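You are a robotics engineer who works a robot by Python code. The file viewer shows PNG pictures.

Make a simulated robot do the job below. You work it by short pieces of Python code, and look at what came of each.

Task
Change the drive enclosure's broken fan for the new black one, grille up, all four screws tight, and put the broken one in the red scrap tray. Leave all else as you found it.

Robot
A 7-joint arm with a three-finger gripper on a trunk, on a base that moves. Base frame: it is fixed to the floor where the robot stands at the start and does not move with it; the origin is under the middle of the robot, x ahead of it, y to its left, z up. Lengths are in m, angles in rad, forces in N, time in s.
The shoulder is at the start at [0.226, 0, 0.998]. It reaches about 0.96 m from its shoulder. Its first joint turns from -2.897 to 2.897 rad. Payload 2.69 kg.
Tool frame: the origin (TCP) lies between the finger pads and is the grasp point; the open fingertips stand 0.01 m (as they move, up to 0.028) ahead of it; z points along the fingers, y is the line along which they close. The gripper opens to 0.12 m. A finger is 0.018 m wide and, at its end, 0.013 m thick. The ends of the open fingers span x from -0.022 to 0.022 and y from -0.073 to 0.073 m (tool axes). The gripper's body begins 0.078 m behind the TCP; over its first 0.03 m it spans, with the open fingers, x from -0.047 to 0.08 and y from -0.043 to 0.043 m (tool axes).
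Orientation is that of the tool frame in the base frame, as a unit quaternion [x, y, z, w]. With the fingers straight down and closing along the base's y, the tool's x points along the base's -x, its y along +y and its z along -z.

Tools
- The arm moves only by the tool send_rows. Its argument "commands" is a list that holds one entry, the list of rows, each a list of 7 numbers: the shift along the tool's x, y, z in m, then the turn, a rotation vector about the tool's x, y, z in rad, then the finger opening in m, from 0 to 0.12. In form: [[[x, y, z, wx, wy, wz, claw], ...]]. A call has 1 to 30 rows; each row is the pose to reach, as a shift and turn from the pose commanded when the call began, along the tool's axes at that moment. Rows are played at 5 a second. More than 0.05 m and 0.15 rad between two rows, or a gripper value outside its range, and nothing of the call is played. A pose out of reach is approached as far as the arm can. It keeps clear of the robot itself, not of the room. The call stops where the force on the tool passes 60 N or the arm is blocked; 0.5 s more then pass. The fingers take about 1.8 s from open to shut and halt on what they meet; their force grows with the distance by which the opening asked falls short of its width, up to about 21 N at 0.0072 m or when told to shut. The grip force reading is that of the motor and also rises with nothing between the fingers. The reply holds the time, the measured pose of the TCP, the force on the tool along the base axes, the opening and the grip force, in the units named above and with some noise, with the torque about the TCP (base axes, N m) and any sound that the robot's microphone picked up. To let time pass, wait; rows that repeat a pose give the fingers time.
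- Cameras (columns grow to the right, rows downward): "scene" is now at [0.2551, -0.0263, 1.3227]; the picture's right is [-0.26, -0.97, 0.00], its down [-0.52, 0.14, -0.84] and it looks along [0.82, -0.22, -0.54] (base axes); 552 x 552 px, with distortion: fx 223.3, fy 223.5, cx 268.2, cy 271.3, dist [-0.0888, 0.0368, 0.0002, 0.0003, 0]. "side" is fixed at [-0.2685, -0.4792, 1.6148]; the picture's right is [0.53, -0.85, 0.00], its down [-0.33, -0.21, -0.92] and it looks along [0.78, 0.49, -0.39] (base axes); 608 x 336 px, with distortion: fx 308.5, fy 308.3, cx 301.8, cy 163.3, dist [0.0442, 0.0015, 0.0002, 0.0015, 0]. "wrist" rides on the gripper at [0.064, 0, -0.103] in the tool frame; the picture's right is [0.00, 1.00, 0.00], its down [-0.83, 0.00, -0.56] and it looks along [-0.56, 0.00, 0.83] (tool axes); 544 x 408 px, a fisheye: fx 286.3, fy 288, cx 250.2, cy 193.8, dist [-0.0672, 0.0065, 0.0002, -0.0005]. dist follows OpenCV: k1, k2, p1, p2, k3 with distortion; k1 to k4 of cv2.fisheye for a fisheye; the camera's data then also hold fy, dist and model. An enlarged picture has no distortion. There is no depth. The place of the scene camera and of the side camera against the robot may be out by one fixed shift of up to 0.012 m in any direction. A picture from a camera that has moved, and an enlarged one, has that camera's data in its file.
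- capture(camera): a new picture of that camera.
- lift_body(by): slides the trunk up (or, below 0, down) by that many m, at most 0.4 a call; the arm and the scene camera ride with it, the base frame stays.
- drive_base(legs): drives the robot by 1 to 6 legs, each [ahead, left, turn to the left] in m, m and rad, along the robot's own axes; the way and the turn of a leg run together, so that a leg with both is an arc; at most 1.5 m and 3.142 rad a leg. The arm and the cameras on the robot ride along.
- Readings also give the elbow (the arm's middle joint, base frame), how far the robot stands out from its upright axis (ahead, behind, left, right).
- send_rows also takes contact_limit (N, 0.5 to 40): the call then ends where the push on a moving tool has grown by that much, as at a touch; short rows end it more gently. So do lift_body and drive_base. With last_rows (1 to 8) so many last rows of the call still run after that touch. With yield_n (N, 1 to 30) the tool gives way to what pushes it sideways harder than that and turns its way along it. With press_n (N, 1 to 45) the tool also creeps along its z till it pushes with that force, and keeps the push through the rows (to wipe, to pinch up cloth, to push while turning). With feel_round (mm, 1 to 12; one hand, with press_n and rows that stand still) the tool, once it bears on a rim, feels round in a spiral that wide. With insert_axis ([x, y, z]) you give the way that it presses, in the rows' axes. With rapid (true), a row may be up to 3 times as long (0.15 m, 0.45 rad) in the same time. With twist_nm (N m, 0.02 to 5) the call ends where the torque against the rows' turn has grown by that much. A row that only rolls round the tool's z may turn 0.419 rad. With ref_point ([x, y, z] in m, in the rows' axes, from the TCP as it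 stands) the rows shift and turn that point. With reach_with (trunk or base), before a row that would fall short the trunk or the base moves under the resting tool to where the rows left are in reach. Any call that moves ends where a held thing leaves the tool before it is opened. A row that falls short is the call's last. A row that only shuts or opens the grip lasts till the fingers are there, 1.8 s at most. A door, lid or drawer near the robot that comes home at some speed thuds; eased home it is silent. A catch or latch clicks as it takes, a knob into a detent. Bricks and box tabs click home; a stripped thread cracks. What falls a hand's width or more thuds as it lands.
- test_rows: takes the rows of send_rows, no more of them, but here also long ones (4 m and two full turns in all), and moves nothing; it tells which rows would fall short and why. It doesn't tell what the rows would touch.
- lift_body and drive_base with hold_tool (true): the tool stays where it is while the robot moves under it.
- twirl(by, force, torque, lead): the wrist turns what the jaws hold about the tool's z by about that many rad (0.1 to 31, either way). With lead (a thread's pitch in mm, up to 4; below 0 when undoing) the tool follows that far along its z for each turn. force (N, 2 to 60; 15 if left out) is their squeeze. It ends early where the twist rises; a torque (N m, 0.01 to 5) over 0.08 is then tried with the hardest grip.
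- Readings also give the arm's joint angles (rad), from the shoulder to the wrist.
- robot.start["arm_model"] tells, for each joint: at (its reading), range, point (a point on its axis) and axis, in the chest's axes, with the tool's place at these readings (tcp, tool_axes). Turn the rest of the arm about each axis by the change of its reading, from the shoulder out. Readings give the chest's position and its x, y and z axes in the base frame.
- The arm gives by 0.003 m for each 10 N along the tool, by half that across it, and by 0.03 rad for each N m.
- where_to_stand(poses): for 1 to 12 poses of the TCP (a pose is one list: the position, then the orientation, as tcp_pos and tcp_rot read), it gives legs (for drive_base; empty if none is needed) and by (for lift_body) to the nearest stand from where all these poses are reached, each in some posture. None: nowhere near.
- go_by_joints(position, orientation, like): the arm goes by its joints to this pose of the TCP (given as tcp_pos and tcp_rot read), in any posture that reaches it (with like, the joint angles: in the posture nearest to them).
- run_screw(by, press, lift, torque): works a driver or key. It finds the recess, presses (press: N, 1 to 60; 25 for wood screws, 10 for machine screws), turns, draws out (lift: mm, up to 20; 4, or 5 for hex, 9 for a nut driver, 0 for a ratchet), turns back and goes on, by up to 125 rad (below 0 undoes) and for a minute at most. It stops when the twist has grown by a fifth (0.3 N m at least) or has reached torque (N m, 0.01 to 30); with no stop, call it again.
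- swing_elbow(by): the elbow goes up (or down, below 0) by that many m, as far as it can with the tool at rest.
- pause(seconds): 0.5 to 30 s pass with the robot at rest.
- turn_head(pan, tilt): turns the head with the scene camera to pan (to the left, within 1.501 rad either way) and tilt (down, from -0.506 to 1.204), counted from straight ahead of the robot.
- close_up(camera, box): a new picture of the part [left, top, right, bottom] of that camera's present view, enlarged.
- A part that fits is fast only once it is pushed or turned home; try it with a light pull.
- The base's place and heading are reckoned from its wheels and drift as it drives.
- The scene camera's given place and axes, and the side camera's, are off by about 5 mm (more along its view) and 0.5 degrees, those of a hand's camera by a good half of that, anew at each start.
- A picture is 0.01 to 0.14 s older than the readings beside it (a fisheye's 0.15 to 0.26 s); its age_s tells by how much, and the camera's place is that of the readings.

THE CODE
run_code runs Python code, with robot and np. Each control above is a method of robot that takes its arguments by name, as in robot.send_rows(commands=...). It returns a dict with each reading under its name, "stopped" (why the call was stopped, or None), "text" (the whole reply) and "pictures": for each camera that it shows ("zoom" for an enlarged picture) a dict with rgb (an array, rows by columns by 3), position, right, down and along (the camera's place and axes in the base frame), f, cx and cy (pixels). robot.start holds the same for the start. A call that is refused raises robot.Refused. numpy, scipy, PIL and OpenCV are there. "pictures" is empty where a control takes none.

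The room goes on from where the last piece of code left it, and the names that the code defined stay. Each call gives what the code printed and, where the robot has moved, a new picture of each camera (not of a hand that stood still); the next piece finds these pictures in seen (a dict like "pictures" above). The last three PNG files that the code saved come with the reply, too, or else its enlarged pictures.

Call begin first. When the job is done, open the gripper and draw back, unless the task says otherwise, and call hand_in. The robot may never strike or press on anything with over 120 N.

Request:
begin()

```text
The code runs in /workdir/runs/start0.
time: 0.0
tcp_pos: [0.4958, 0.0037, 1.0592]
tcp_rot: [0.0, 1.0, -0.001, 0.0]
force: [0.4, -0.2, -0.6]
moment: [0.0, 0.04, -0.01]
opening: 0.1198
grasp_force: 0.1
joint angles: [-1.204, 1.892, 0.785, 2.162, 0.812, 1.962, 1.894]
elbow: [0.37, 0.3045, 1.1342]
trunk travel left (down, up): [-0.575, 0.038]
robot x, y, heading: [-0.001, -0.0, 0.003]
stands out: [0.542, 0.306, 0.368, 0.306]
chest position: [0.1256, 0.0, 0.998]
chest axes: [[1.0, 0.0, 0.0], [0.0, 1.0, 0.0], [0.0, 0.0, 1.0]]
head pan, tilt: [-0.26, 0.564]
at 0 s; pictures: scene, wrist, side
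```

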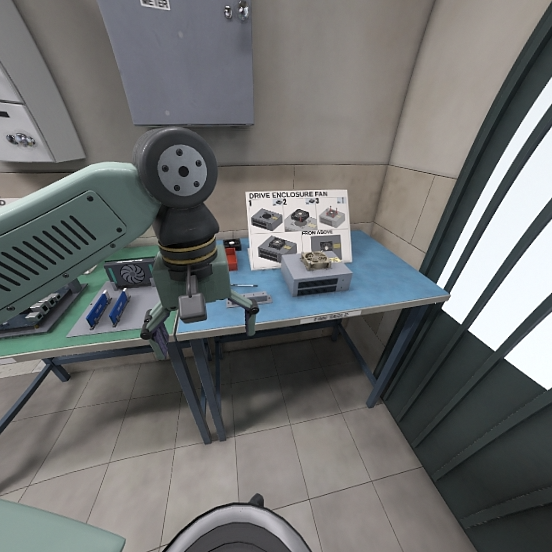

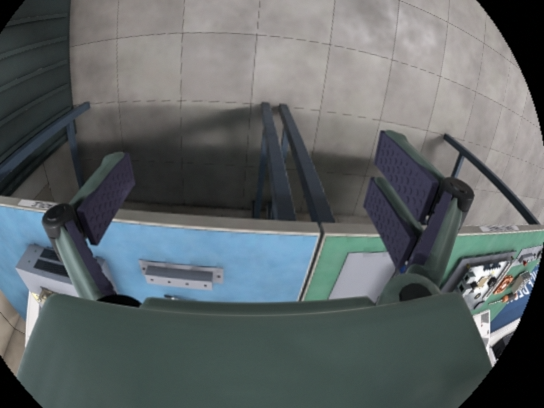

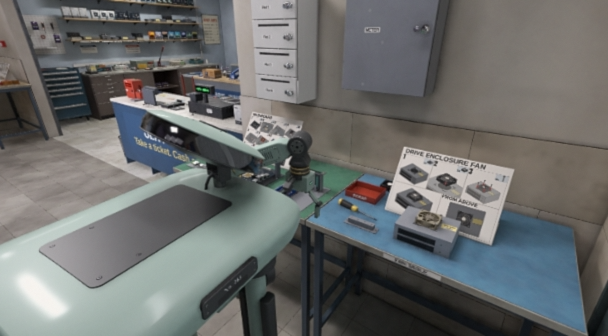

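```python
from PIL import Image
import cv2, json
def save(p,name,scale=1):
    im=Image.fromarray(p['rgb'] if isinstance(p,dict) else p)
    if scale!=1: im=im.resize((int(im.width*scale),int(im.height*scale)),Image.LANCZOS)
    im.save(name)
r=robot.close_up(camera='scene',box=[240,180,360,300]); save(r['pictures']['zoom'],'a.png')
print(r['text'])
r=robot.close_up(camera='side',box=[380,135,520,255]); save(r['pictures']['zoom'],'b.png')
r=robot.close_up(camera='side',box=[325,165,425,245]); save(r['pictures']['zoom'],'c.png')
print({k:(v if k!='pictures' else None) for k,v in robot.start.items()})
print({k:v for k,v in r['pictures']['zoom'].items() if k!='rgb'})
print({k:v for k,v in robot.start['pictures']['wrist'].items() if k!='rgb'})
```

```text
4.49 times; it has an f, cx and cy of its own
{'stopped': None, 'text': 'time: 0.0\ntcp_pos: [0.4958, 0.0037, 1.0592]\ntcp_rot: [0.0, 1.0, -0.001, 0.0]\nforce: [0.4, -0.2, -0.6]\nmoment: [0.0, 0.04, -0.01]\nopening: 0.1198\ngrasp_force: 0.1\njoint angles: [-1.204, 1.892, 0.785, 2.162, 0.812, 1.962, 1.894]\nelbow: [0.37, 0.3045, 1.1342]\ntrunk travel left (down, up): [-0.575, 0.038]\nrobot x, y, heading: [-0.001, -0.0, 0.003]\nstands out: [0.542, 0.306, 0.368, 0.306]\nchest position: [0.1256, 0.0, 0.998]\nchest axes: [[1.0, 0.0, 0.0], [0.0, 1.0, 0.0], [0.0, 0.0, 1.0]]\nhead pan, tilt: [-0.26, 0.564]', 'time': 0.0, 'tcp_pos': [0.4958, 0.0037, 1.0592], 'tcp_rot': [0.0, 1.0, -0.001, 0.0], 'force': [0.4, -0.2, -0.6], 'moment': [0.0, 0.04, -0.01], 'opening': 0.1198, 'grasp_force': 0.1, 'joint angles': [-1.204, 1.892, 0.785, 2.162, 0.812, 1.962, 1.894], 'elbow': [0.37, 0.3045, 1.1342], 'trunk travel left (down, up)': [-0.575, 0.038], 'robot x, y, heading': [-0.001, -0.0, 0.003], 'stands out': [0.542, 0.306, 0.368, 0.306], 'chest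 position': [0.1256, 0.0, 0.998], 'chest axes': [[1.0, 0.0, 0.0], [0.0, 1.0, 0.0], [0.0, 0.0, 1.0]], 'head pan, tilt': [-0.26, 0.564], 'pictures': None, 'arm_model': {'at': [-1.2041, 1.89159, 0.78487, 2.16194, 0.81228, 1.96245, 1.89281], 'range': [[-2.86234, 2.86234], [-1.15192, 2.16421], [-2.56563, 2.56563], [0.03491, 2.56563], [-2.86234, 2.86234], [-2.00713, 2.00713], [-3.00197, 3.00197]], 'point': [[0.1, 0.0, 0.1], [0.1, 0.0, 0.0], [0.1367, 0.0957, 0.0341], [0.2429, 0.3026, 0.1372], [0.2979, 0.2185, 0.2036], [0.3694, 0.0038, 0.2971], [0.3694, 0.0038, 0.2271]], 'axis': [[0.0, 0.0, -1.0], [0.9335, -0.3585, 0.0], [0.3402, 0.8859, 0.3153], [0.7403, -0.0456, -0.6707], [0.2918, -0.877, 0.3817], [0.9488, 0.3158, 0.0003], [0.0003, 0.0, -1.0]], 'slides': [False, False, False, False, False, False, False], 'tcp': [0.3694, 0.0038, 0.0617], 'tool_axes': [[-1.0, 0.0007, -0.0003], [0.0007, 1.0, 0.0], [0.0003, 0.0, -1.0]]}}
{'position': array([-0.2685, -0.4792,  1.6148]), 'right': array([ 0.5305, -0.8477,  0.    ]), 'down': array([-0.328 , -0.2053, -0.9221]), 'along': array([ 0.7817,  0.4892, -0.387 ]), 'f': 1286.0, 'cx': 1.2, 'cy': -7.0, 'age_s': 0.046}
{'position': array([0.4315, 0.003 , 1.1641]), 'right': array([-5.e-03,  1.e+00,  9.e-04]), 'down': array([0.8311, 0.0037, 0.5561]), 'along': array([ 0.5561,  0.0035, -0.8311]), 'f': 286.3, 'cx': 250.2, 'cy': 193.8, 'fy': 288.0, 'dist': array([-0.0672,  0.0065,  0.0002, -0.0005]), 'model': 'fisheye', 'age_s': 0.171}
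at 0 s; pictures: a.png, b.png, c.png
```

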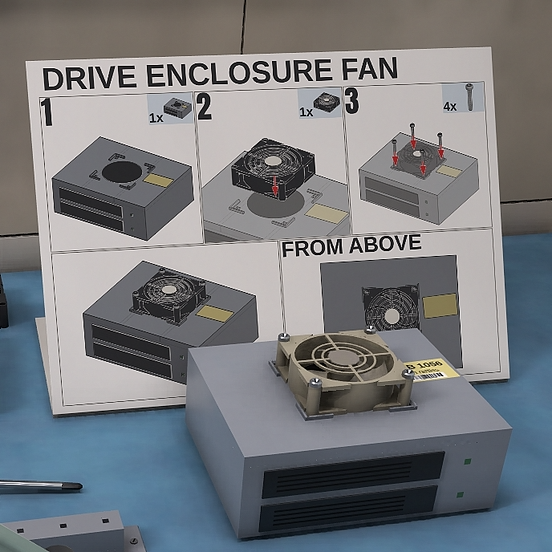

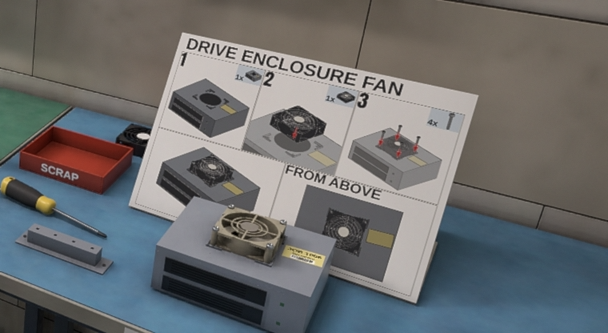

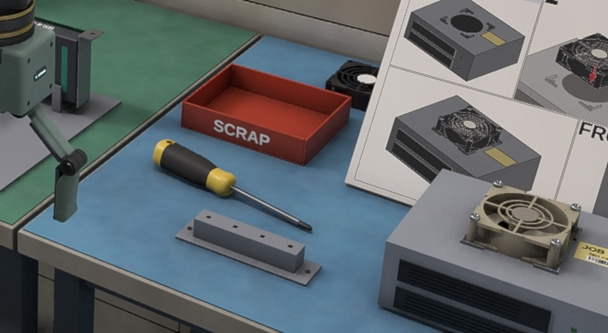

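```python
from scipy.spatial.transform import Rotation as Rot
np.set_printoptions(precision=4,suppress=True,linewidth=160)
def camR(p): return np.stack([p['right'],p['down'],p['along']],1)
def K(p): return np.array([[p['f'],0,p['cx']],[0,p.get('fy',p['f']),p['cy']],[0,0,1.]])
def ray(p,uv):
    uv=np.array(uv,float).reshape(-1,1,2)
    if p.get('model')=='fisheye': n=cv2.fisheye.undistortPoints(uv,K(p),np.array(p['dist'],float))
    elif 'dist' in p: n=cv2.undistortPoints(uv,K(p),np.array(p['dist'],float))
    else: n=cv2.undistortPoints(uv,K(p),None)
    n=n.reshape(-1,2); d=np.c_[n,np.ones(len(n))]@camR(p).T
    d/=np.linalg.norm(d,axis=1)[:,None]
    return d[0] if len(d)==1 else d
def proj(p,X):
    X=np.array(X,float).reshape(-1,3); c=(X-p['position'])@camR(p)
    if p.get('model')=='fisheye': u,_=cv2.fisheye.projectPoints(c.reshape(-1,1,3),np.zeros(3),np.zeros(3),K(p),np.array(p['dist'],float))
    else: u,_=cv2.projectPoints(c,np.zeros(3),np.zeros(3),K(p),np.array(p['dist'],float) if 'dist' in p else None)
    u=u.reshape(-1,2); return u[0] if len(u)==1 else u
def onz(p,uv,z):
    d=ray(p,uv); d2=d.reshape(-1,3); t=(z-p['position'][2])/d2[:,2]
    X=p['position']+t[:,None]*d2
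    return X[0] if len(X)==1 else X
def tri(obs):
    A=np.zeros((3,3));b=np.zeros(3)
    for p,uv in obs:
        d=ray(p,uv);M=np.eye(3)-np.outer(d,d);A+=M;b+=M@p['position']
    X=np.linalg.solve(A,b)
    return X,[np.round(proj(p,X)-uv,1) for p,uv in obs]
S=robot.start['pictures']
print({k:v for k,v in S['scene'].items() if k!='rgb'})
za=robot.close_up(camera='scene',box=[240,180,360,300])['pictures']['zoom']
zc=robot.close_up(camera='side',box=[325,165,425,245])['pictures']['zoom']
zb=robot.close_up(camera='side',box=[380,135,520,255])['pictures']['zoom']
print('tip',tri([(za,(82,486)),(zc,(312,230))]))
print('screw FL',tri([(za,(315,382)),(zc,(475,215))]))
print('screw BL',tri([(za,(283,337)),(zc,(499,183))]))
print('screw BR',tri([(za,(371,329)),(zc,(575,207))]))
print('screw FR',tri([(za,(410,372)),(zc,(555,241))]))
print('encl FL top',tri([(za,(245,457)),(zc,(386,240))]))
print('encl FL bot',tri([(za,(240,537)),(zc,(379,305))]))
print('sign TL',tri([(za,(26,60)),(zb,(183,32))]))
print('sign TR',tri([(za,(491,47)),(zb,(478,96))]))
print('sign BL',tri([(za,(52,416)),(zb,(129,205))]))
print('sign BR',tri([(za,(510,380)),(zb,(417,303))]))
```

```text
{'position': array([ 0.2551, -0.0263,  1.3227]), 'right': array([-0.257 , -0.9664,  0.    ]), 'down': array([-0.517 ,  0.1375, -0.8449]), 'along': array([ 0.8165, -0.2171, -0.535 ]), 'f': 223.3, 'cx': 268.2, 'cy': 271.3, 'fy': 223.5, 'dist': array([-0.0888,  0.0368,  0.0002,  0.0003,  0.    ]), 'model': 'radial', 'age_s': 0.032}
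tip (array([ 0.8623, -0.1509,  0.8728]), [array([-0. , -0.6]), array([-0.2,  0.4])])
screw FL (array([ 0.8168, -0.3121,  0.968 ]), [array([-0.3, -3.4]), array([-0.9,  2.5])])
screw BL (array([ 0.8896, -0.3177,  0.9664]), [array([-0.4, -3.1]), array([-0.7,  2.5])])
screw BR (array([ 0.8811, -0.3875,  0.9679]), [array([-0.3, -2.5]), array([-0.6,  2.1])])
screw FR (array([ 0.81  , -0.3827,  0.9691]), [array([-0.3, -2.8]), array([-0.7,  2.2])])
encl FL top (array([ 0.7749, -0.2456,  0.9421]), [array([-0.1, -2.4]), array([-0.7,  1.6])])
encl FL bot (array([ 0.7765, -0.2472,  0.8703]), [array([-0. , -0.7]), array([-0.3,  0.5])])
sign TL (array([ 1.1194, -0.1661,  1.1319]), [array([-1.4, -3.6]), array([0.2, 1.9])])
sign TR (array([ 1.0812, -0.5817,  1.1279]), [array([-0.7, -3.7]), array([-0.1,  2.4])])
sign BL (array([ 0.9727, -0.1493,  0.8714]), [array([-0.2, -2.8]), array([-0.5,  1.4])])
sign BR (array([ 0.9351, -0.5677,  0.8671]), [array([-0.3, -3.9]), array([-0.9,  2.5])])
at 0 s; pictures: 005_zoom.png, 006_zoom.png, 007_zoom.png
```

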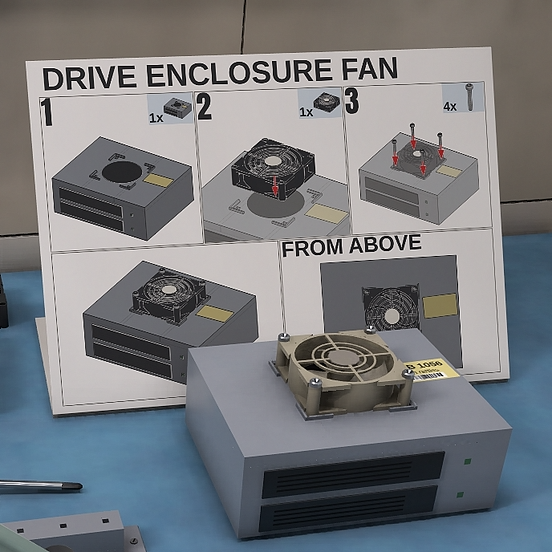

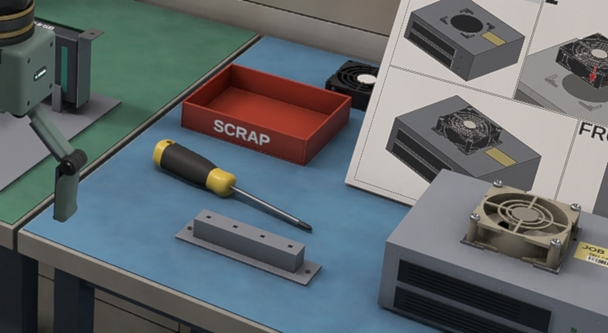

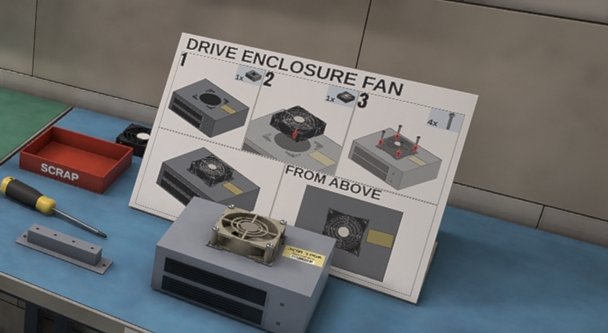

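```python
sc=S['scene']; sd=S['side']
print('table front',onz(sc,[(178,335),(300,318),(449,296)],0.87))
print('table front side',onz(sd,[(303,220),(440,275),(560,320)],0.87))
print('table back',onz(sc,[(358,230)],0.87),onz(sd,[(575,228),(367,172)],0.87))
print('handle end',onz(zc,[(155,152),(235,186)],0.885))
print('tray',onz(zc,[(181,125),(305,165),(350,122)],0.87))
print('newfan',onz(zc,[(365,78)],0.895), onz(sc,[(232,242)],0.895))
print('rack',onz(zc,[(208,216),(235,226),(263,235),(291,246)],0.895))
z1=robot.close_up(camera='scene',box=[205,225,275,315])['pictures']['zoom']
save(z1,'a.png')
```

```text
table front [[ 0.7028  0.1021  0.87  ]
 [ 0.6815 -0.2338  0.87  ]
 [ 0.6408 -0.7563  0.87  ]]
table front side [[ 0.7001  0.1209  0.87  ]
 [ 0.6663 -0.4349  0.87  ]
 [ 0.6639 -0.7377  0.87  ]]
table back [ 1.228  -0.7939  0.87  ] [[ 1.2482 -0.8364  0.87  ]
 [ 1.3264  0.0705  0.87  ]]
handle end [[ 0.9035  0.0487  0.885 ]
 [ 0.8829 -0.0565  0.885 ]]
tray [[ 1.0029  0.0614  0.87  ]
 [ 0.9912 -0.0976  0.87  ]
 [ 1.1181 -0.1085  0.87  ]]
newfan [ 1.1939 -0.1003  0.895 ] [ 1.19   -0.1049  0.895 ]
rack [[ 0.7978 -0.0616  0.895 ]
 [ 0.7951 -0.0922  0.895 ]
 [ 0.7948 -0.1222  0.895 ]
 [ 0.7911 -0.1528  0.895 ]]
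at 0 s; pictures: a.png
```

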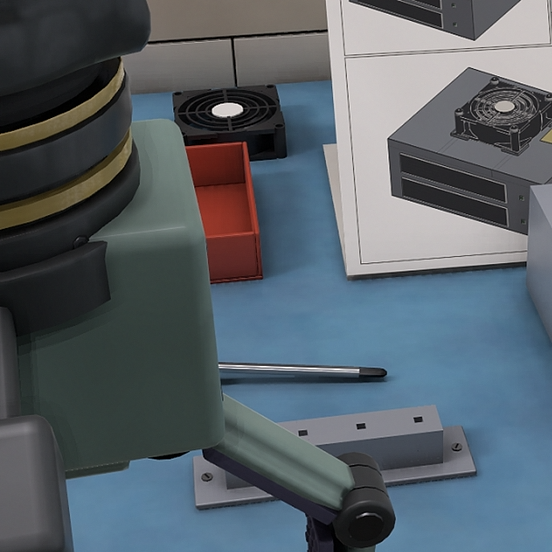

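```python
L={'r':robot.start}
def rec(r,show=True):
    L['r']=r
    if show: brief(r)
    return r
def brief(r):
    extra=[l for l in r['text'].split('\n') if not any(l.startswith(k) for k in ['time','tcp_','force:','moment:','opening','grasp_force','joint angles','elbow:','trunk travel','robot x','stands out','chest','head pan'])]
    print('t',r['time'],'pos',r['tcp_pos'],'rot',r['tcp_rot'],'F',r['force'],'M',r['moment'],'op',r['opening'],'g',r['grasp_force'],'stop',r['stopped'],' | '.join(extra))
def P(): return np.array(L['r']['tcp_pos'],float)
def Rm(): return Rot.from_quat(L['r']['tcp_rot']).as_matrix()
G={'op':0.12}
def Rdown(yaw=0.,tilt=0.):
    # yaw about base z from the start orientation; tilt about tool y
    R0=np.array([[-1,0,0],[0,1,0],[0,0,-1.]])
    return Rot.from_euler('z',yaw).as_matrix()@R0@Rot.from_euler('y',tilt).as_matrix()
def mkrows(p,R,op,step,astep,p0=None,R0=None):
    p0=P() if p0 is None else p0; R0=Rm() if R0 is None else R0
    d=R0.T@(np.array(p)-p0); w=Rot.from_matrix(R0.T@R).as_rotvec()
    n=int(max(1,np.ceil(np.linalg.norm(d)/step),np.ceil(np.linalg.norm(w)/astep)))
    return [list(map(float,np.r_[d*(i+1)/n,w*(i+1)/n,op])) for i in range(n)]
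def goto(p=None,R=None,op=None,step=0.025,astep=0.1,show=True,hold=1,**kw):
    p=P() if p is None else np.array(p,float); R=Rm() if R is None else R
    if op is not None: G['op']=op
    while True:
        rows=mkrows(p,R,G['op'],step,astep)
        last=len(rows)+hold<=30
        rows=rows+[rows[-1]]*hold if last else rows[:28]
        r=rec(robot.send_rows(commands=[rows],**kw),show=False)
        if last or r['stopped']: break
    if show or r['stopped']: brief(r)
    return r
def rel(d,op=None,step=0.01,hold=1,show=True,**kw):
    return goto(P()+np.array(d,float),None,op,step=step,hold=hold,show=show,**kw)
def grip(op,n=1,show=True):
    G['op']=op
    return rec(robot.send_rows(commands=[[[0,0,0,0,0,0,op]]*n]),show)
def test(p,R):
    rows=mkrows(p,R,G['op'],0.05,0.15)
    if len(rows)>30: rows=mkrows(p,R,G['op'],0.1,0.3)
    r=robot.test_rows(commands=[rows]); print(r['text'])
def pose(p,R): return list(map(float,np.r_[p,Rot.from_matrix(R).as_quat()]))
def wait(s=0.5,show=True): return rec(robot.pause(seconds=s),show)
r=rec(robot.lift_body(by=0.035))
r=rec(robot.drive_base(legs=[[0.16,-0.2,0]]))
print(r['text'])
r=rec(robot.turn_head(pan=-0.05,tilt=0.7))
```

```text
t 1.0 pos [0.4957, 0.0038, 1.0946] rot [0.0, 1.0, -0.001, 0.0] F [-0.4, 0.0, 0.2] M [0.0, 0.01, 0.03] op 0.1198 g 0.1 stop None 
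t 3.4 pos [0.6508, -0.1969, 1.0945] rot [0.001, 1.0, 0.001, 0.001] F [0.7, -0.1, -0.2] M [-0.02, 0.02, 0.0] op 0.1198 g 0.2 stop None 
time: 3.4
tcp_pos: [0.6508, -0.1969, 1.0945]
tcp_rot: [0.001, 1.0, 0.001, 0.001]
force: [0.7, -0.1, -0.2]
moment: [-0.02, 0.02, 0.0]
opening: 0.1198
grasp_force: 0.2
joint angles: [-1.203, 1.892, 0.782, 2.159, 0.812, 1.965, 1.892]
elbow: [0.5255, 0.1055, 1.1662]
trunk travel left (down, up): [-0.609, 0.004]
robot x, y, heading: [0.1552, -0.2013, -0.003]
stands out: [0.542, 0.306, 0.368, 0.306]
chest position: [0.2819, -0.1994, 1.0311]
chest axes: [[1.0, -0.003, -0.0002], [0.003, 1.0, 0.0003], [0.0002, -0.0003, 1.0]]
head pan, tilt: [-0.26, 0.564]
t 4.6 pos [0.6509, -0.197, 1.0946] rot [0.001, 1.0, 0.001, 0.001] F [0.5, -0.3, -0.1] M [0.01, 0.0, 0.01] op 0.1198 g 0.0 stop None
at 5 s; pictures: scene, wrist, side
```

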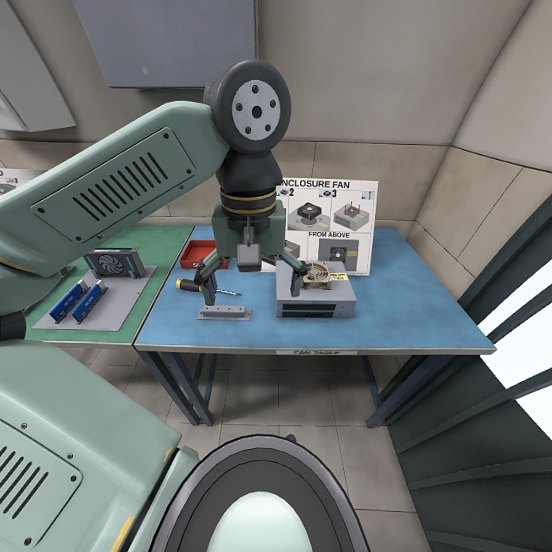

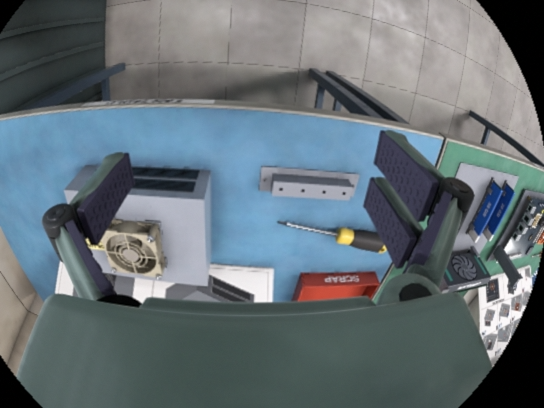

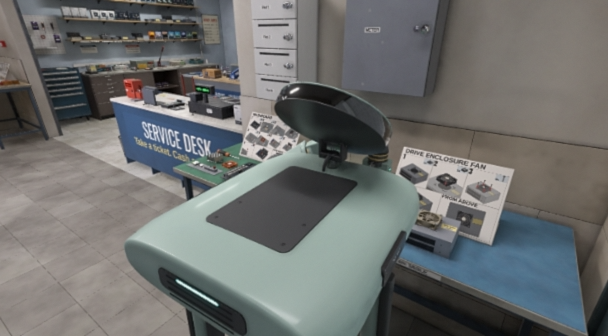

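```python
OBS={}
def cap(name=None,cam='wrist'):
    p=robot.capture(camera=cam)['pictures'][cam]
    if name: OBS[name]=p
    return p
def zoomat(X,half=45,cam='wrist',name=None,p=None):
    p=p or cap(cam=cam)
    u=proj(p,X); H,W=p['rgb'].shape[:2]
    b=[int(max(0,u[0]-half)),int(max(0,u[1]-half)),int(min(W,u[0]+half)),int(min(H,u[1]+half))]
    z=robot.close_up(camera=cam,box=b)['pictures']['zoom']
    if name: OBS[name]=z
    return z
goto([0.80,-0.35,1.07],Rdown(0)); wait(0.5)
z=zoomat([0.85,-0.35,0.968],75,name='f1'); save(z,'a.png')
print({k:v for k,v in z.items() if k!='rgb'},z['rgb'].shape)
```

```text
t 6.9 pos [0.7992, -0.3495, 1.0699] rot [0.001, 1.0, 0.001, 0.0] F [-0.1, 0.3, -0.2] M [0.0, 0.01, -0.01] op 0.1198 g 0.1 stop None joints allow a turn about the tool's z of: [1.047, -4.887]
t 7.4 pos [0.7992, -0.3494, 1.0698] rot [0.001, 1.0, 0.001, 0.001] F [-0.5, 0.1, 0.3] M [-0.05, -0.01, -0.01] op 0.1198 g 0.1 stop None mean force: [-0.31, -0.11, -0.22]
{'position': array([ 0.7344, -0.349 ,  1.1758]), 'right': array([-0.0009,  1.    , -0.0016]), 'down': array([0.8308, 0.0016, 0.5567]), 'along': array([ 0.5567, -0.0008, -0.8308]), 'f': 957.8, 'cx': 276.5, 'cy': 364.8, 'age_s': 0.182} (544, 544, 3)
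at 7 s; pictures: scene, wrist, side, a.png
```

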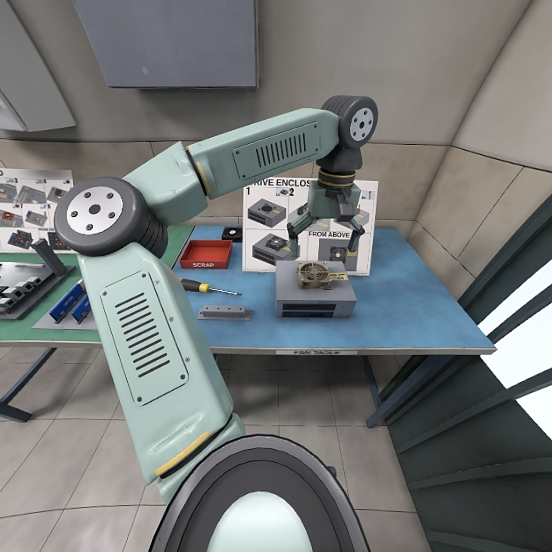

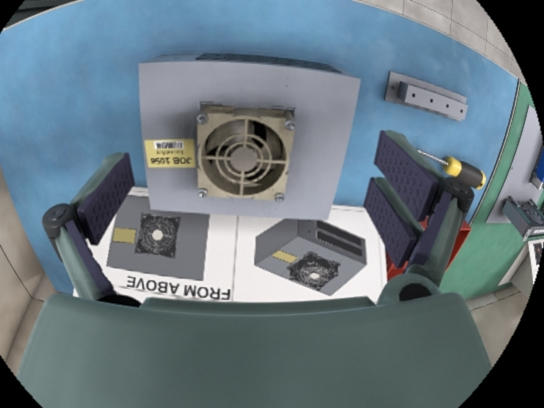

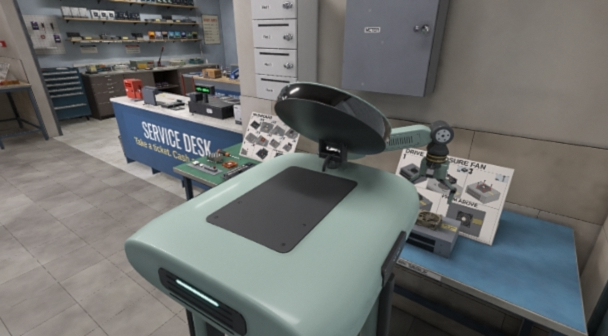

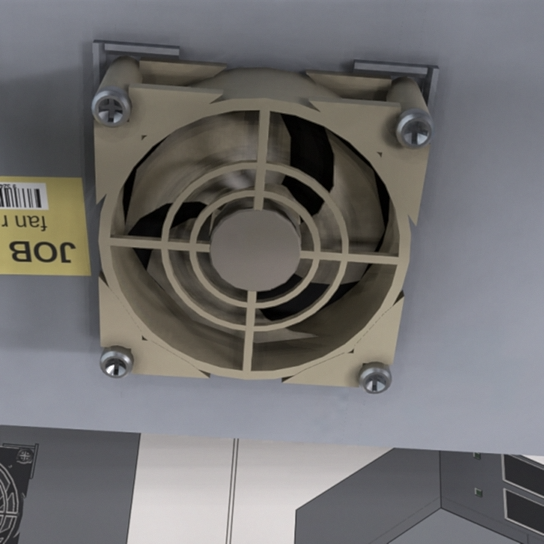

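```python
z=OBS['f1']
SC=onz(z,[(111,107),(415,131),(116,363),(376,379)],0.968); print(SC)
ctr=SC.mean(0)
def views(name,pts,half=24):
    p=cap(name)
    zs=[]
    for i,X in enumerate(pts):
        zs.append(zoomat(X,half,name=f'{name}_{i}',p=p))
    return zs
def sheet(zs,pts,fn,w=60,sc=3,cols=4):
    tiles=[]
    for z,X in zip(zs,pts):
        u=proj(z,X)
        M=np.array([[sc,0,w*sc-u[0]*sc],[0,sc,w*sc-u[1]*sc]])
        t=cv2.warpAffine(z['rgb'],M,(2*w*sc,2*w*sc),flags=cv2.INTER_CUBIC)
        c=w*sc
        for a,b in [((c-25,c),(c-8,c)),((c+8,c),(c+25,c)),((c,c-25),(c,c-8)),((c,c+8),(c,c+25))]: cv2.line(t,a,b,(255,0,0),1)
        tiles.append(t)
    while len(tiles)%cols: tiles.append(np.zeros_like(tiles[0]))
    save(np.vstack([np.hstack(tiles[i:i+cols]) for i in range(0,len(tiles),cols)]),fn)
allz=[]
for k,(yaw,dz) in enumerate([(0,0.06),(np.pi/2,0.06),(np.pi,0.06)]):
    R=Rdown(yaw)
    p=ctr+np.array([0,0,dz])+R[:,0]*0.02
    goto(p,R,astep=0.14); wait(0.5,False)
    allz+=views(f'c{k}',SC)
print({k:v for k,v in allz[0].items() if k!='rgb'},allz[0]['rgb'].shape)
sheet(allz,list(SC)*3,'a.png',w=80,sc=2)
```

```text
[[ 0.805  -0.3859  0.968 ]
 [ 0.8104 -0.3182  0.968 ]
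 [ 0.8732 -0.3911  0.968 ]
 [ 0.8781 -0.323   0.968 ]]
t 8.3 pos [0.8221, -0.3543, 1.0261] rot [0.001, 1.0, 0.001, 0.0] F [0.0, 0.2, 0.6] M [-0.02, -0.02, 0.0] op 0.1198 g 0.1 stop None joints allow a turn about the tool's z of: [1.047, -4.887]
t 11.7 pos [0.8423, -0.3745, 1.0297] rot [0.708, -0.706, 0.0, 0.003] F [-0.4, -1.3, 0.5] M [0.05, -0.01, -0.01] op 0.1198 g 0.0 stop None joints allow a turn about the tool's z of: [2.618, -3.491]
t 15.1 pos [0.8607, -0.355, 1.0273] rot [1.0, 0.001, 0.001, -0.001] F [0.2, -0.3, -0.2] M [-0.01, -0.01, 0.0] op 0.1198 g 0.0 stop None joints allow a turn about the tool's z of: [4.189, -1.92]
{'position': array([ 0.7584, -0.3542,  1.1309]), 'right': array([-0.0011,  1.    ,  0.0001]), 'down': array([0.8304, 0.0009, 0.5572]), 'along': array([ 0.5572,  0.0007, -0.8304]), 'f': 2029.3, 'cx': 687.4, 'cy': 944.7, 'age_s': 0.183} (544, 544, 3)
at 16 s; pictures: scene, wrist, side, a.png
```

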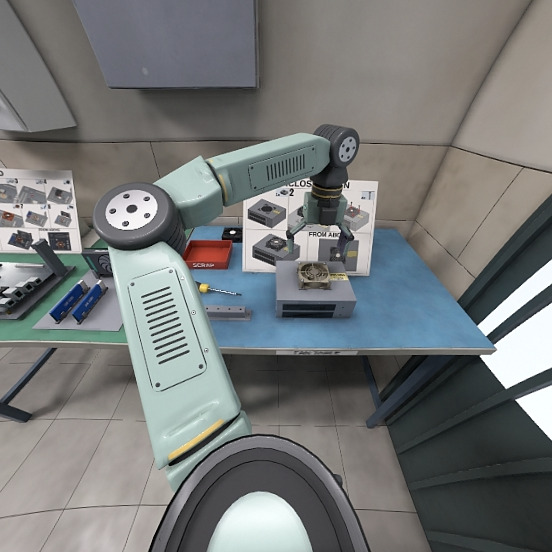

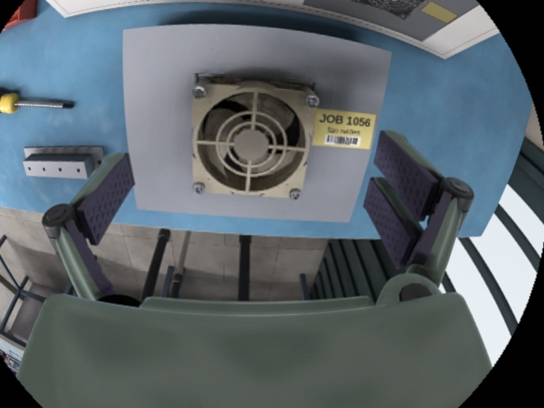

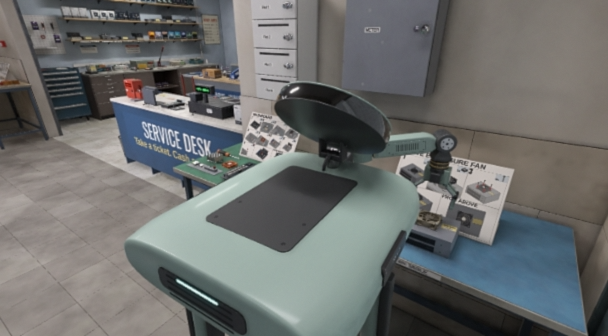

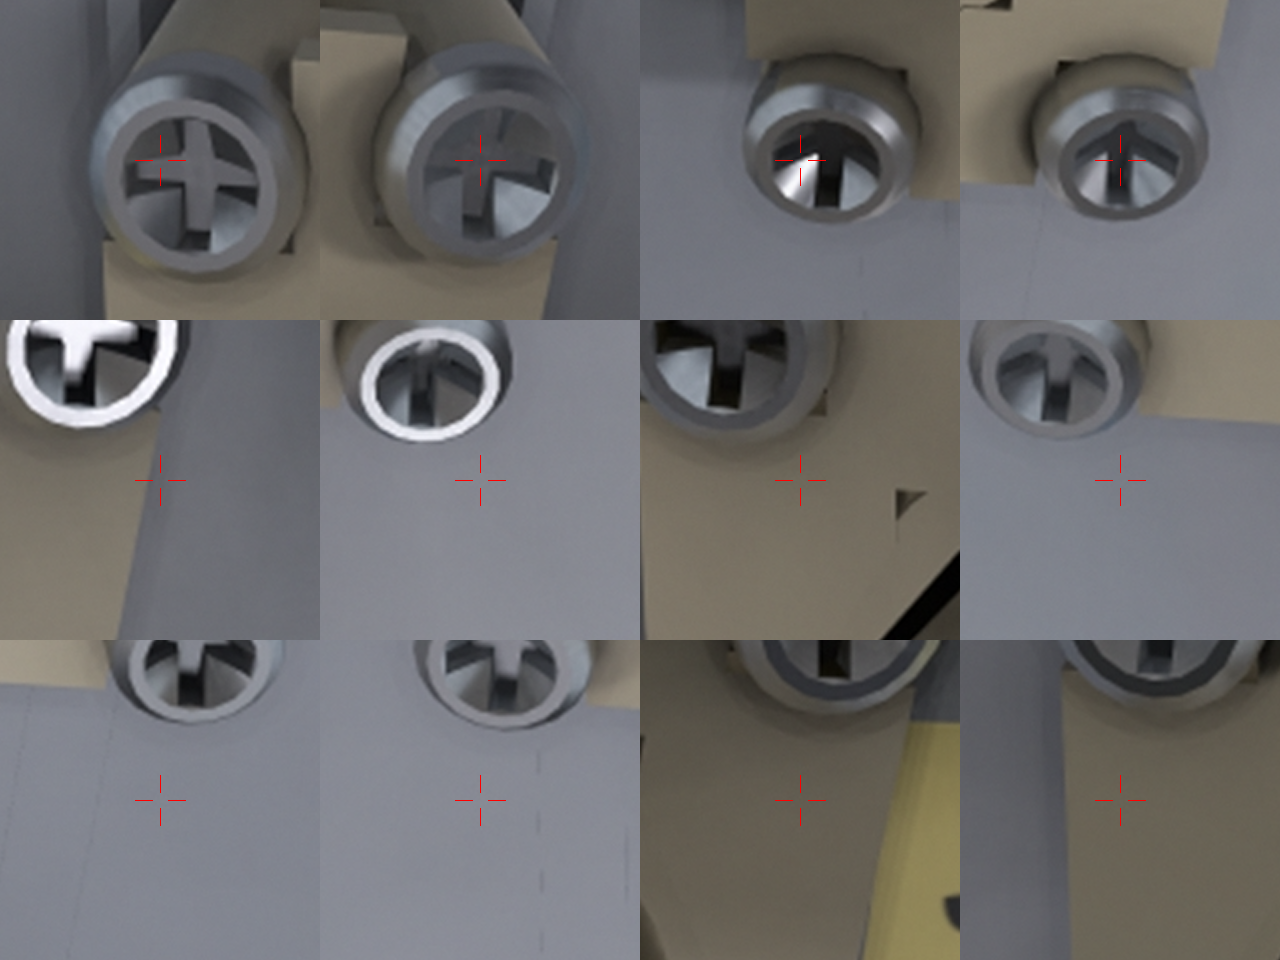

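```python
def tile2uv(z,X,t,w=80,sc=2): return proj(z,X)+(np.array(t,float)-w*sc)/sc
T=[(190,185),(170,172),(187,162),(167,165),(92,32),(110,65),(82,35),(93,60),(200,28),(183,35),(195,-25),(192,-25)]
UV=[tile2uv(z,X,t) for z,X,t in zip(allz,list(SC)*3,T)]
SC2=[]
for i in range(4):
    X,e=tri([(allz[i+4*k],UV[i+4*k]) for k in range(3)]); print(X,e); SC2.append(X)
SC2=np.array(SC2)
print([np.linalg.norm(SC2[a]-SC2[b]) for a,b in [(0,1),(2,3),(0,2),(1,3)]])
sheet(allz,list(SC2)*3,'a.png',w=80,sc=2)
```

```text
[ 0.8076 -0.3879  0.96  ] [array([-20.2,  -9.3]), array([-9.8, 10.2]), array([-7.8, -1.1])]
[ 0.8126 -0.3176  0.9602] [array([-17.6,  -9.5]), array([-5.7,  8.2]), array([-7.7,  0. ])]
[ 0.8783 -0.3929  0.9596] [array([-13.3,  -7.3]), array([-8.2, 11.3]), array([-6.6, -0.9])]
[ 0.8833 -0.3226  0.96  ] [array([-14.3,  -7.8]), array([-4.8,  8. ]), array([-10.7,  -0.5])]
[np.float64(0.07053773226640976), np.float64(0.07044591340640778), np.float64(0.07086084424717991), np.float64(0.07084490669757482)]
at 16 s; pictures: a.png
```

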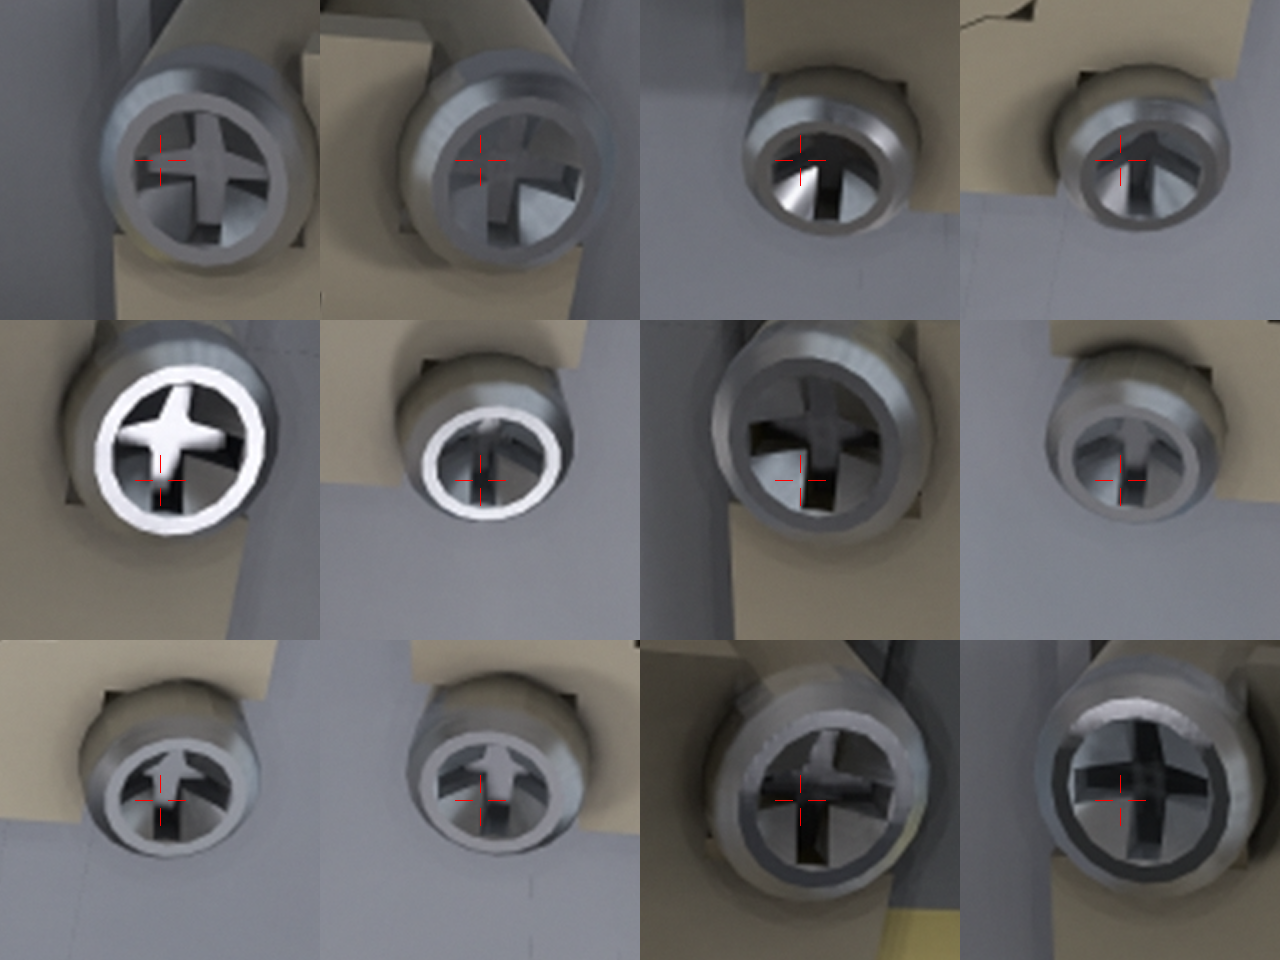

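```python
for i in range(3):
    p=cap(); print(p['position'],p['along'],p['right'])
ctr=SC2.mean(0)
allz2=[]
def lookpose(X,R,dist):
    # TCP so that X lies on a line 12 deg above the wrist camera's axis
    cam=np.array([0.064,0,-0.103]); d=np.array([-0.42,0,0.907])
    return X-R@(cam+d*dist)
for k,(yaw,tilt,dist) in enumerate([(4.6,0,0.19),(np.pi,0.4,0.20),(np.pi/2,-0.35,0.20),(0,0.42,0.19),(0,-0.3,0.26),(-0.8,0,0.19)]):
    R=Rdown(yaw,tilt); p=lookpose(ctr,R,dist)
    print(p)
    if k==1: goto(P()+[0,0,0.02],Rdown(3.8),show=False)
    goto(p,R,astep=0.14); wait(0.5,False)
    allz2+=views(f'c{k+3}',SC2)
sheet(allz2[:12],list(SC2)*3,'a.png',w=80,sc=2)
sheet(allz2[12:],list(SC2)*3,'b.png',w=80,sc=2)
```

```text
[ 0.9236 -0.3549  1.1305] [-0.5546 -0.0018 -0.8321] [ 0.0039 -1.     -0.0003]
[ 0.9236 -0.3549  1.1305] [-0.5546 -0.0018 -0.8321] [ 0.0039 -1.     -0.0003]
[ 0.9236 -0.3549  1.1305] [-0.5546 -0.0018 -0.8321] [ 0.0039 -1.     -0.0003]
[ 0.8472 -0.3395  1.0293]
t 18.2 pos [0.8476, -0.3413, 1.0307] rot [0.743, 0.669, 0.0, 0.0] F [0.1, -0.4, -0.1] M [0.02, -0.01, 0.01] op 0.1198 g 0.1 stop None joints allow a turn about the tool's z of: [5.585, -0.524]
[ 0.8333 -0.3552  1.0399]
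t 22.9 pos [0.8319, -0.3571, 1.0406] rot [0.98, 0.0, 0.2, -0.003] F [0.2, 0.1, -0.2] M [-0.03, 0.0, -0.04] op 0.1198 g 0.0 stop None joints allow a turn about the tool's z of: [4.363, -1.571]
[ 0.8454 -0.4009  1.0267]
t 26.4 pos [0.8458, -0.3988, 1.0265] rot [0.697, -0.696, -0.122, -0.121] F [-0.7, 0.0, 0.3] M [-0.02, 0.03, -0.02] op 0.1198 g 0.0 stop None joints allow a turn about the tool's z of: [2.618, -3.316]
[ 0.8593 -0.3552  1.0297]
t 30.1 pos [0.8613, -0.3552, 1.0303] rot [0.0, 0.978, 0.001, -0.21] F [0.2, -0.5, -0.7] M [0.03, -0.01, -0.01] op 0.1198 g 0.1 stop None joints allow a turn about the tool's z of: [0.698, -5.236]
[ 0.763  -0.3552  1.0735]
t 32.4 pos [0.7625, -0.3557, 1.0723] rot [0.0, 0.989, -0.001, 0.15] F [-0.4, 0.0, -0.4] M [0.01, -0.01, -0.02] op 0.1198 g 0.2 stop None joints allow a turn about the tool's z of: [1.222, -4.712]
[ 0.8344 -0.3439  1.0293]
t 34.9 pos [0.834, -0.3423, 1.0285] rot [0.39, 0.921, 0.001, -0.002] F [0.4, 0.4, 0.0] M [0.01, 0.0, 0.01] op 0.1198 g 0.1 stop None joints allow a turn about the tool's z of: [0.175, -5.76]
at 35 s; pictures: scene, wrist, side, a.png, b.png
```

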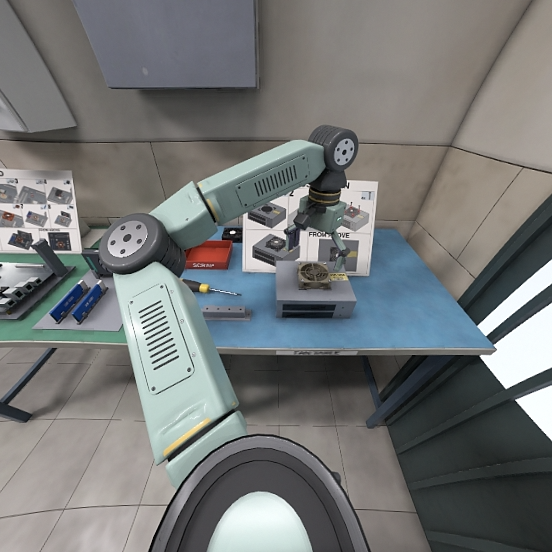

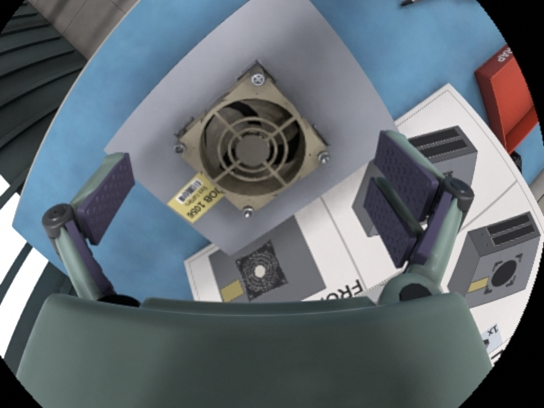

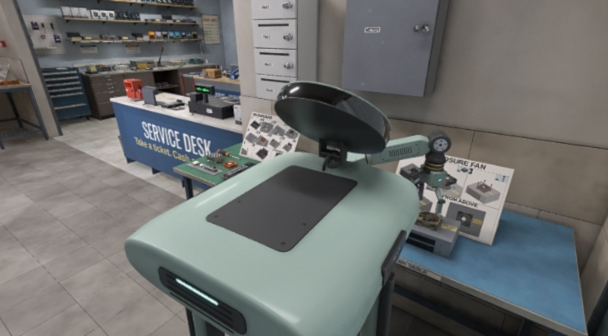

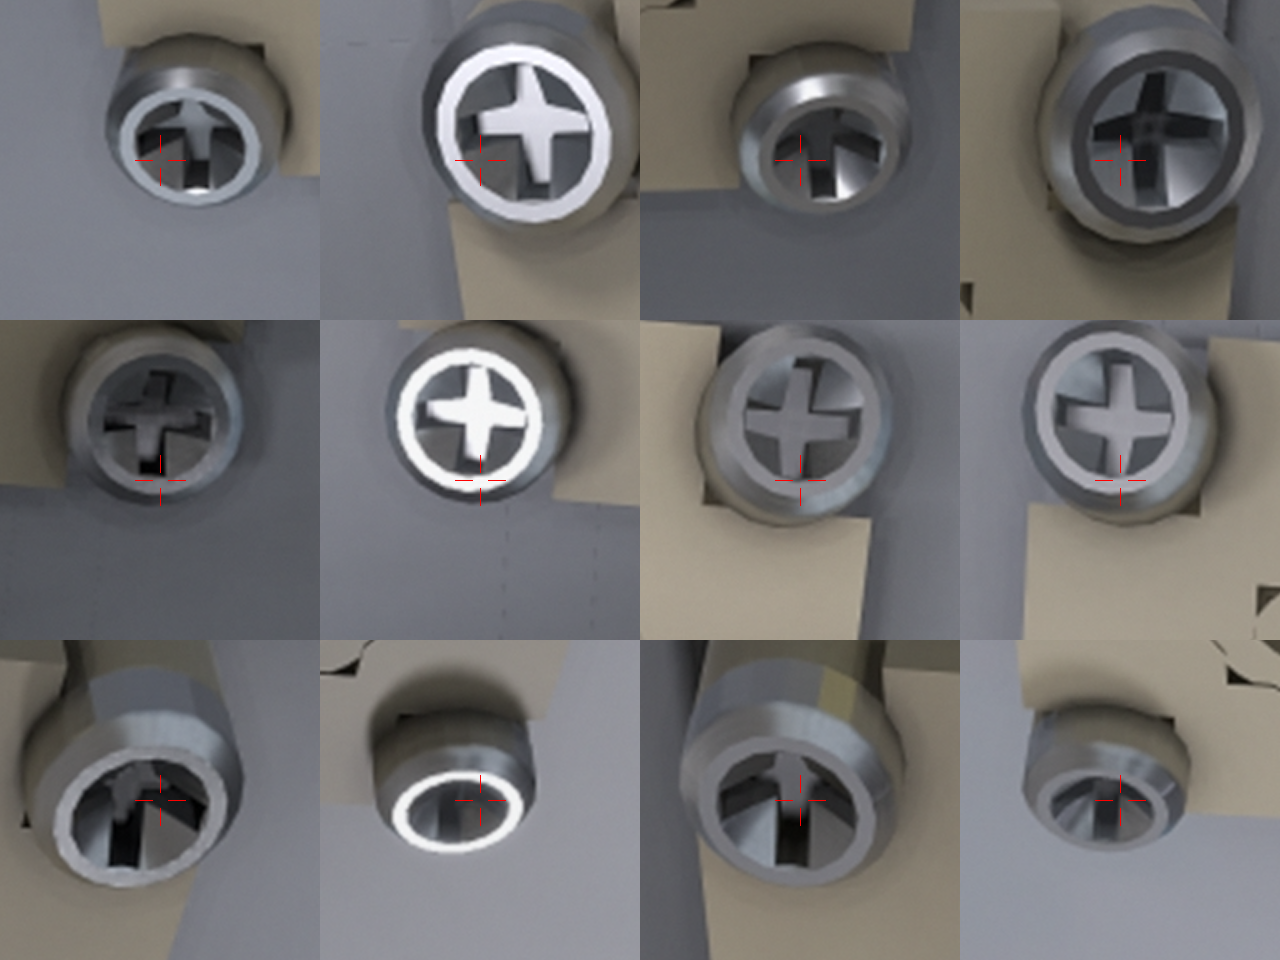

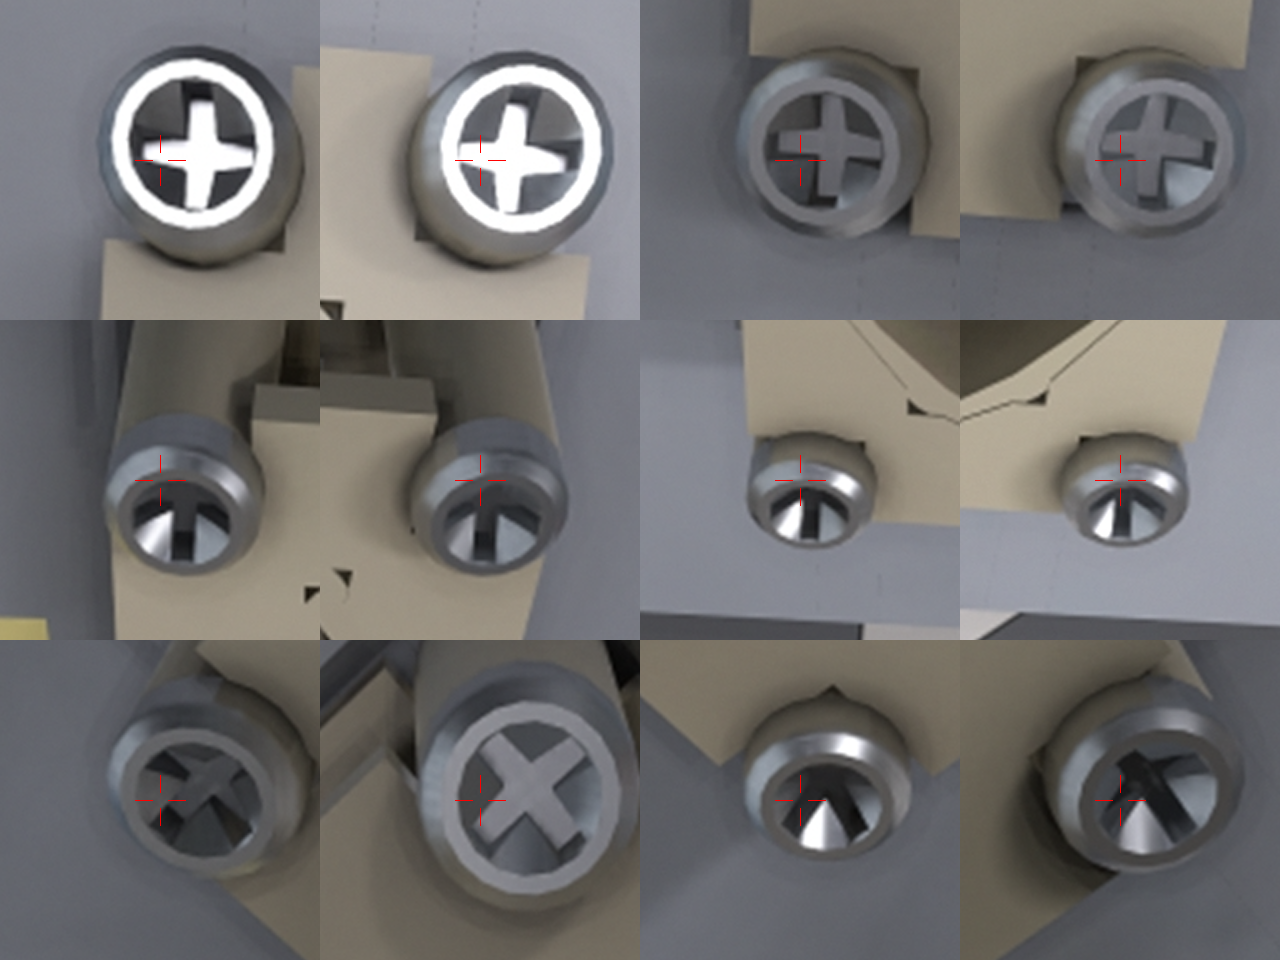

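```python
from scipy.optimize import least_squares
picks=[(202,179),(511,180),(827,178),(1150,181),(180,450),(491,463),(815,446),(1135,469),(174,797),(490,792),(827,797),(1140,792),
(190,146),(524,133),(826,155),(1159,138),(159,424),(470,420),(805,416),(1113,414),(141,816),(458,812),(787,812),(1102,813),
(193,143),(521,148),(823,152),(1158,153),(181,523),(492,523),(810,515),(1127,513),(198,800),(533,797),(827,807),(1158,799)]
ZZ=allz+allz2
UV=[tile2uv(z,SC2[i%4],(t[0]%320,t[1]%320)) for i,(z,t) in enumerate(zip(ZZ,picks))]
def corr(p,c):
    q=dict(p); R=camR(p); q['position']=p['position']+R@c[:3]
    R2=R@Rot.from_rotvec(c[3:6]).as_matrix(); q['right'],q['down'],q['along']=R2.T
    return q
def res(x):
    X=x[6:].reshape(4,3)
    return np.concatenate([proj(corr(z,x[:6]),X[i%4])-uv for i,(z,uv) in enumerate(zip(ZZ,UV))])
s=least_squares(res,np.r_[np.zeros(6),SC2.ravel()],x_scale=0.001)
print(s.x[:6]); X=s.x[6:].reshape(4,3); print(X)
print([np.linalg.norm(X[a]-X[b]) for a,b in [(0,1),(2,3),(0,2),(1,3)]])
print(np.round(s.fun.reshape(9,8),1)); print(s.fun.std())
print(np.sqrt(np.diag(np.linalg.inv(s.jac.T@s.jac)))*s.fun.std()*2)
print([z['f'] for z in ZZ[:4]])
```

```text
[-0.0026  0.0059 -0.0136  0.0086  0.0089 -0.0029]
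[[ 0.8068 -0.3896  0.9639]
 [ 0.8118 -0.3151  0.9642]
 [ 0.8813 -0.3948  0.9636]
 [ 0.8861 -0.3202  0.9642]]
[np.float64(0.0746135005767715), np.float64(0.07476938931261093), np.float64(0.07465020016996926), np.float64(0.07444313647204628)]
[[ -3.2  -5.7  -0.7  -4.4  -5.   -5.5  -3.2  -7.3]
 [ -8.8  11.8  -6.4   8.8  -3.2   9.5  -6.1   7. ]
 [ -1.3  -9.1  -2.6  -7.3  -2.1 -12.6  -3.  -10.5]
 [  2.3   2.8   3.3   2.2   3.9   0.4   2.1   2.2]
 [  7.4   2.8   5.5   4.4   6.9   3.5   5.5   3.6]
 [  4.5   5.6   4.9   6.6   8.3   4.    7.9   7. ]
 [ -2.6   0.4  -5.4  -0.   -2.8  -3.   -3.3  -4.8]
 [ -5.7  -7.8   4.1  -5.9  -5.7  -0.9   2.6   0.9]
 [  1.8   0.2   0.9   1.8  -0.   -0.4  -0.9  -0.4]]
5.265463547042754
[0.0021 0.0023 0.009  0.0081 0.0123 0.0273 0.002  0.0018 0.0011 0.0018 0.002  0.0012 0.0019 0.0021 0.0011 0.0022 0.0019 0.0012]
[2029.3, 2029.3, 2029.3, 2029.3]
at 35 s; pictures: none, as the robot has not moved
```

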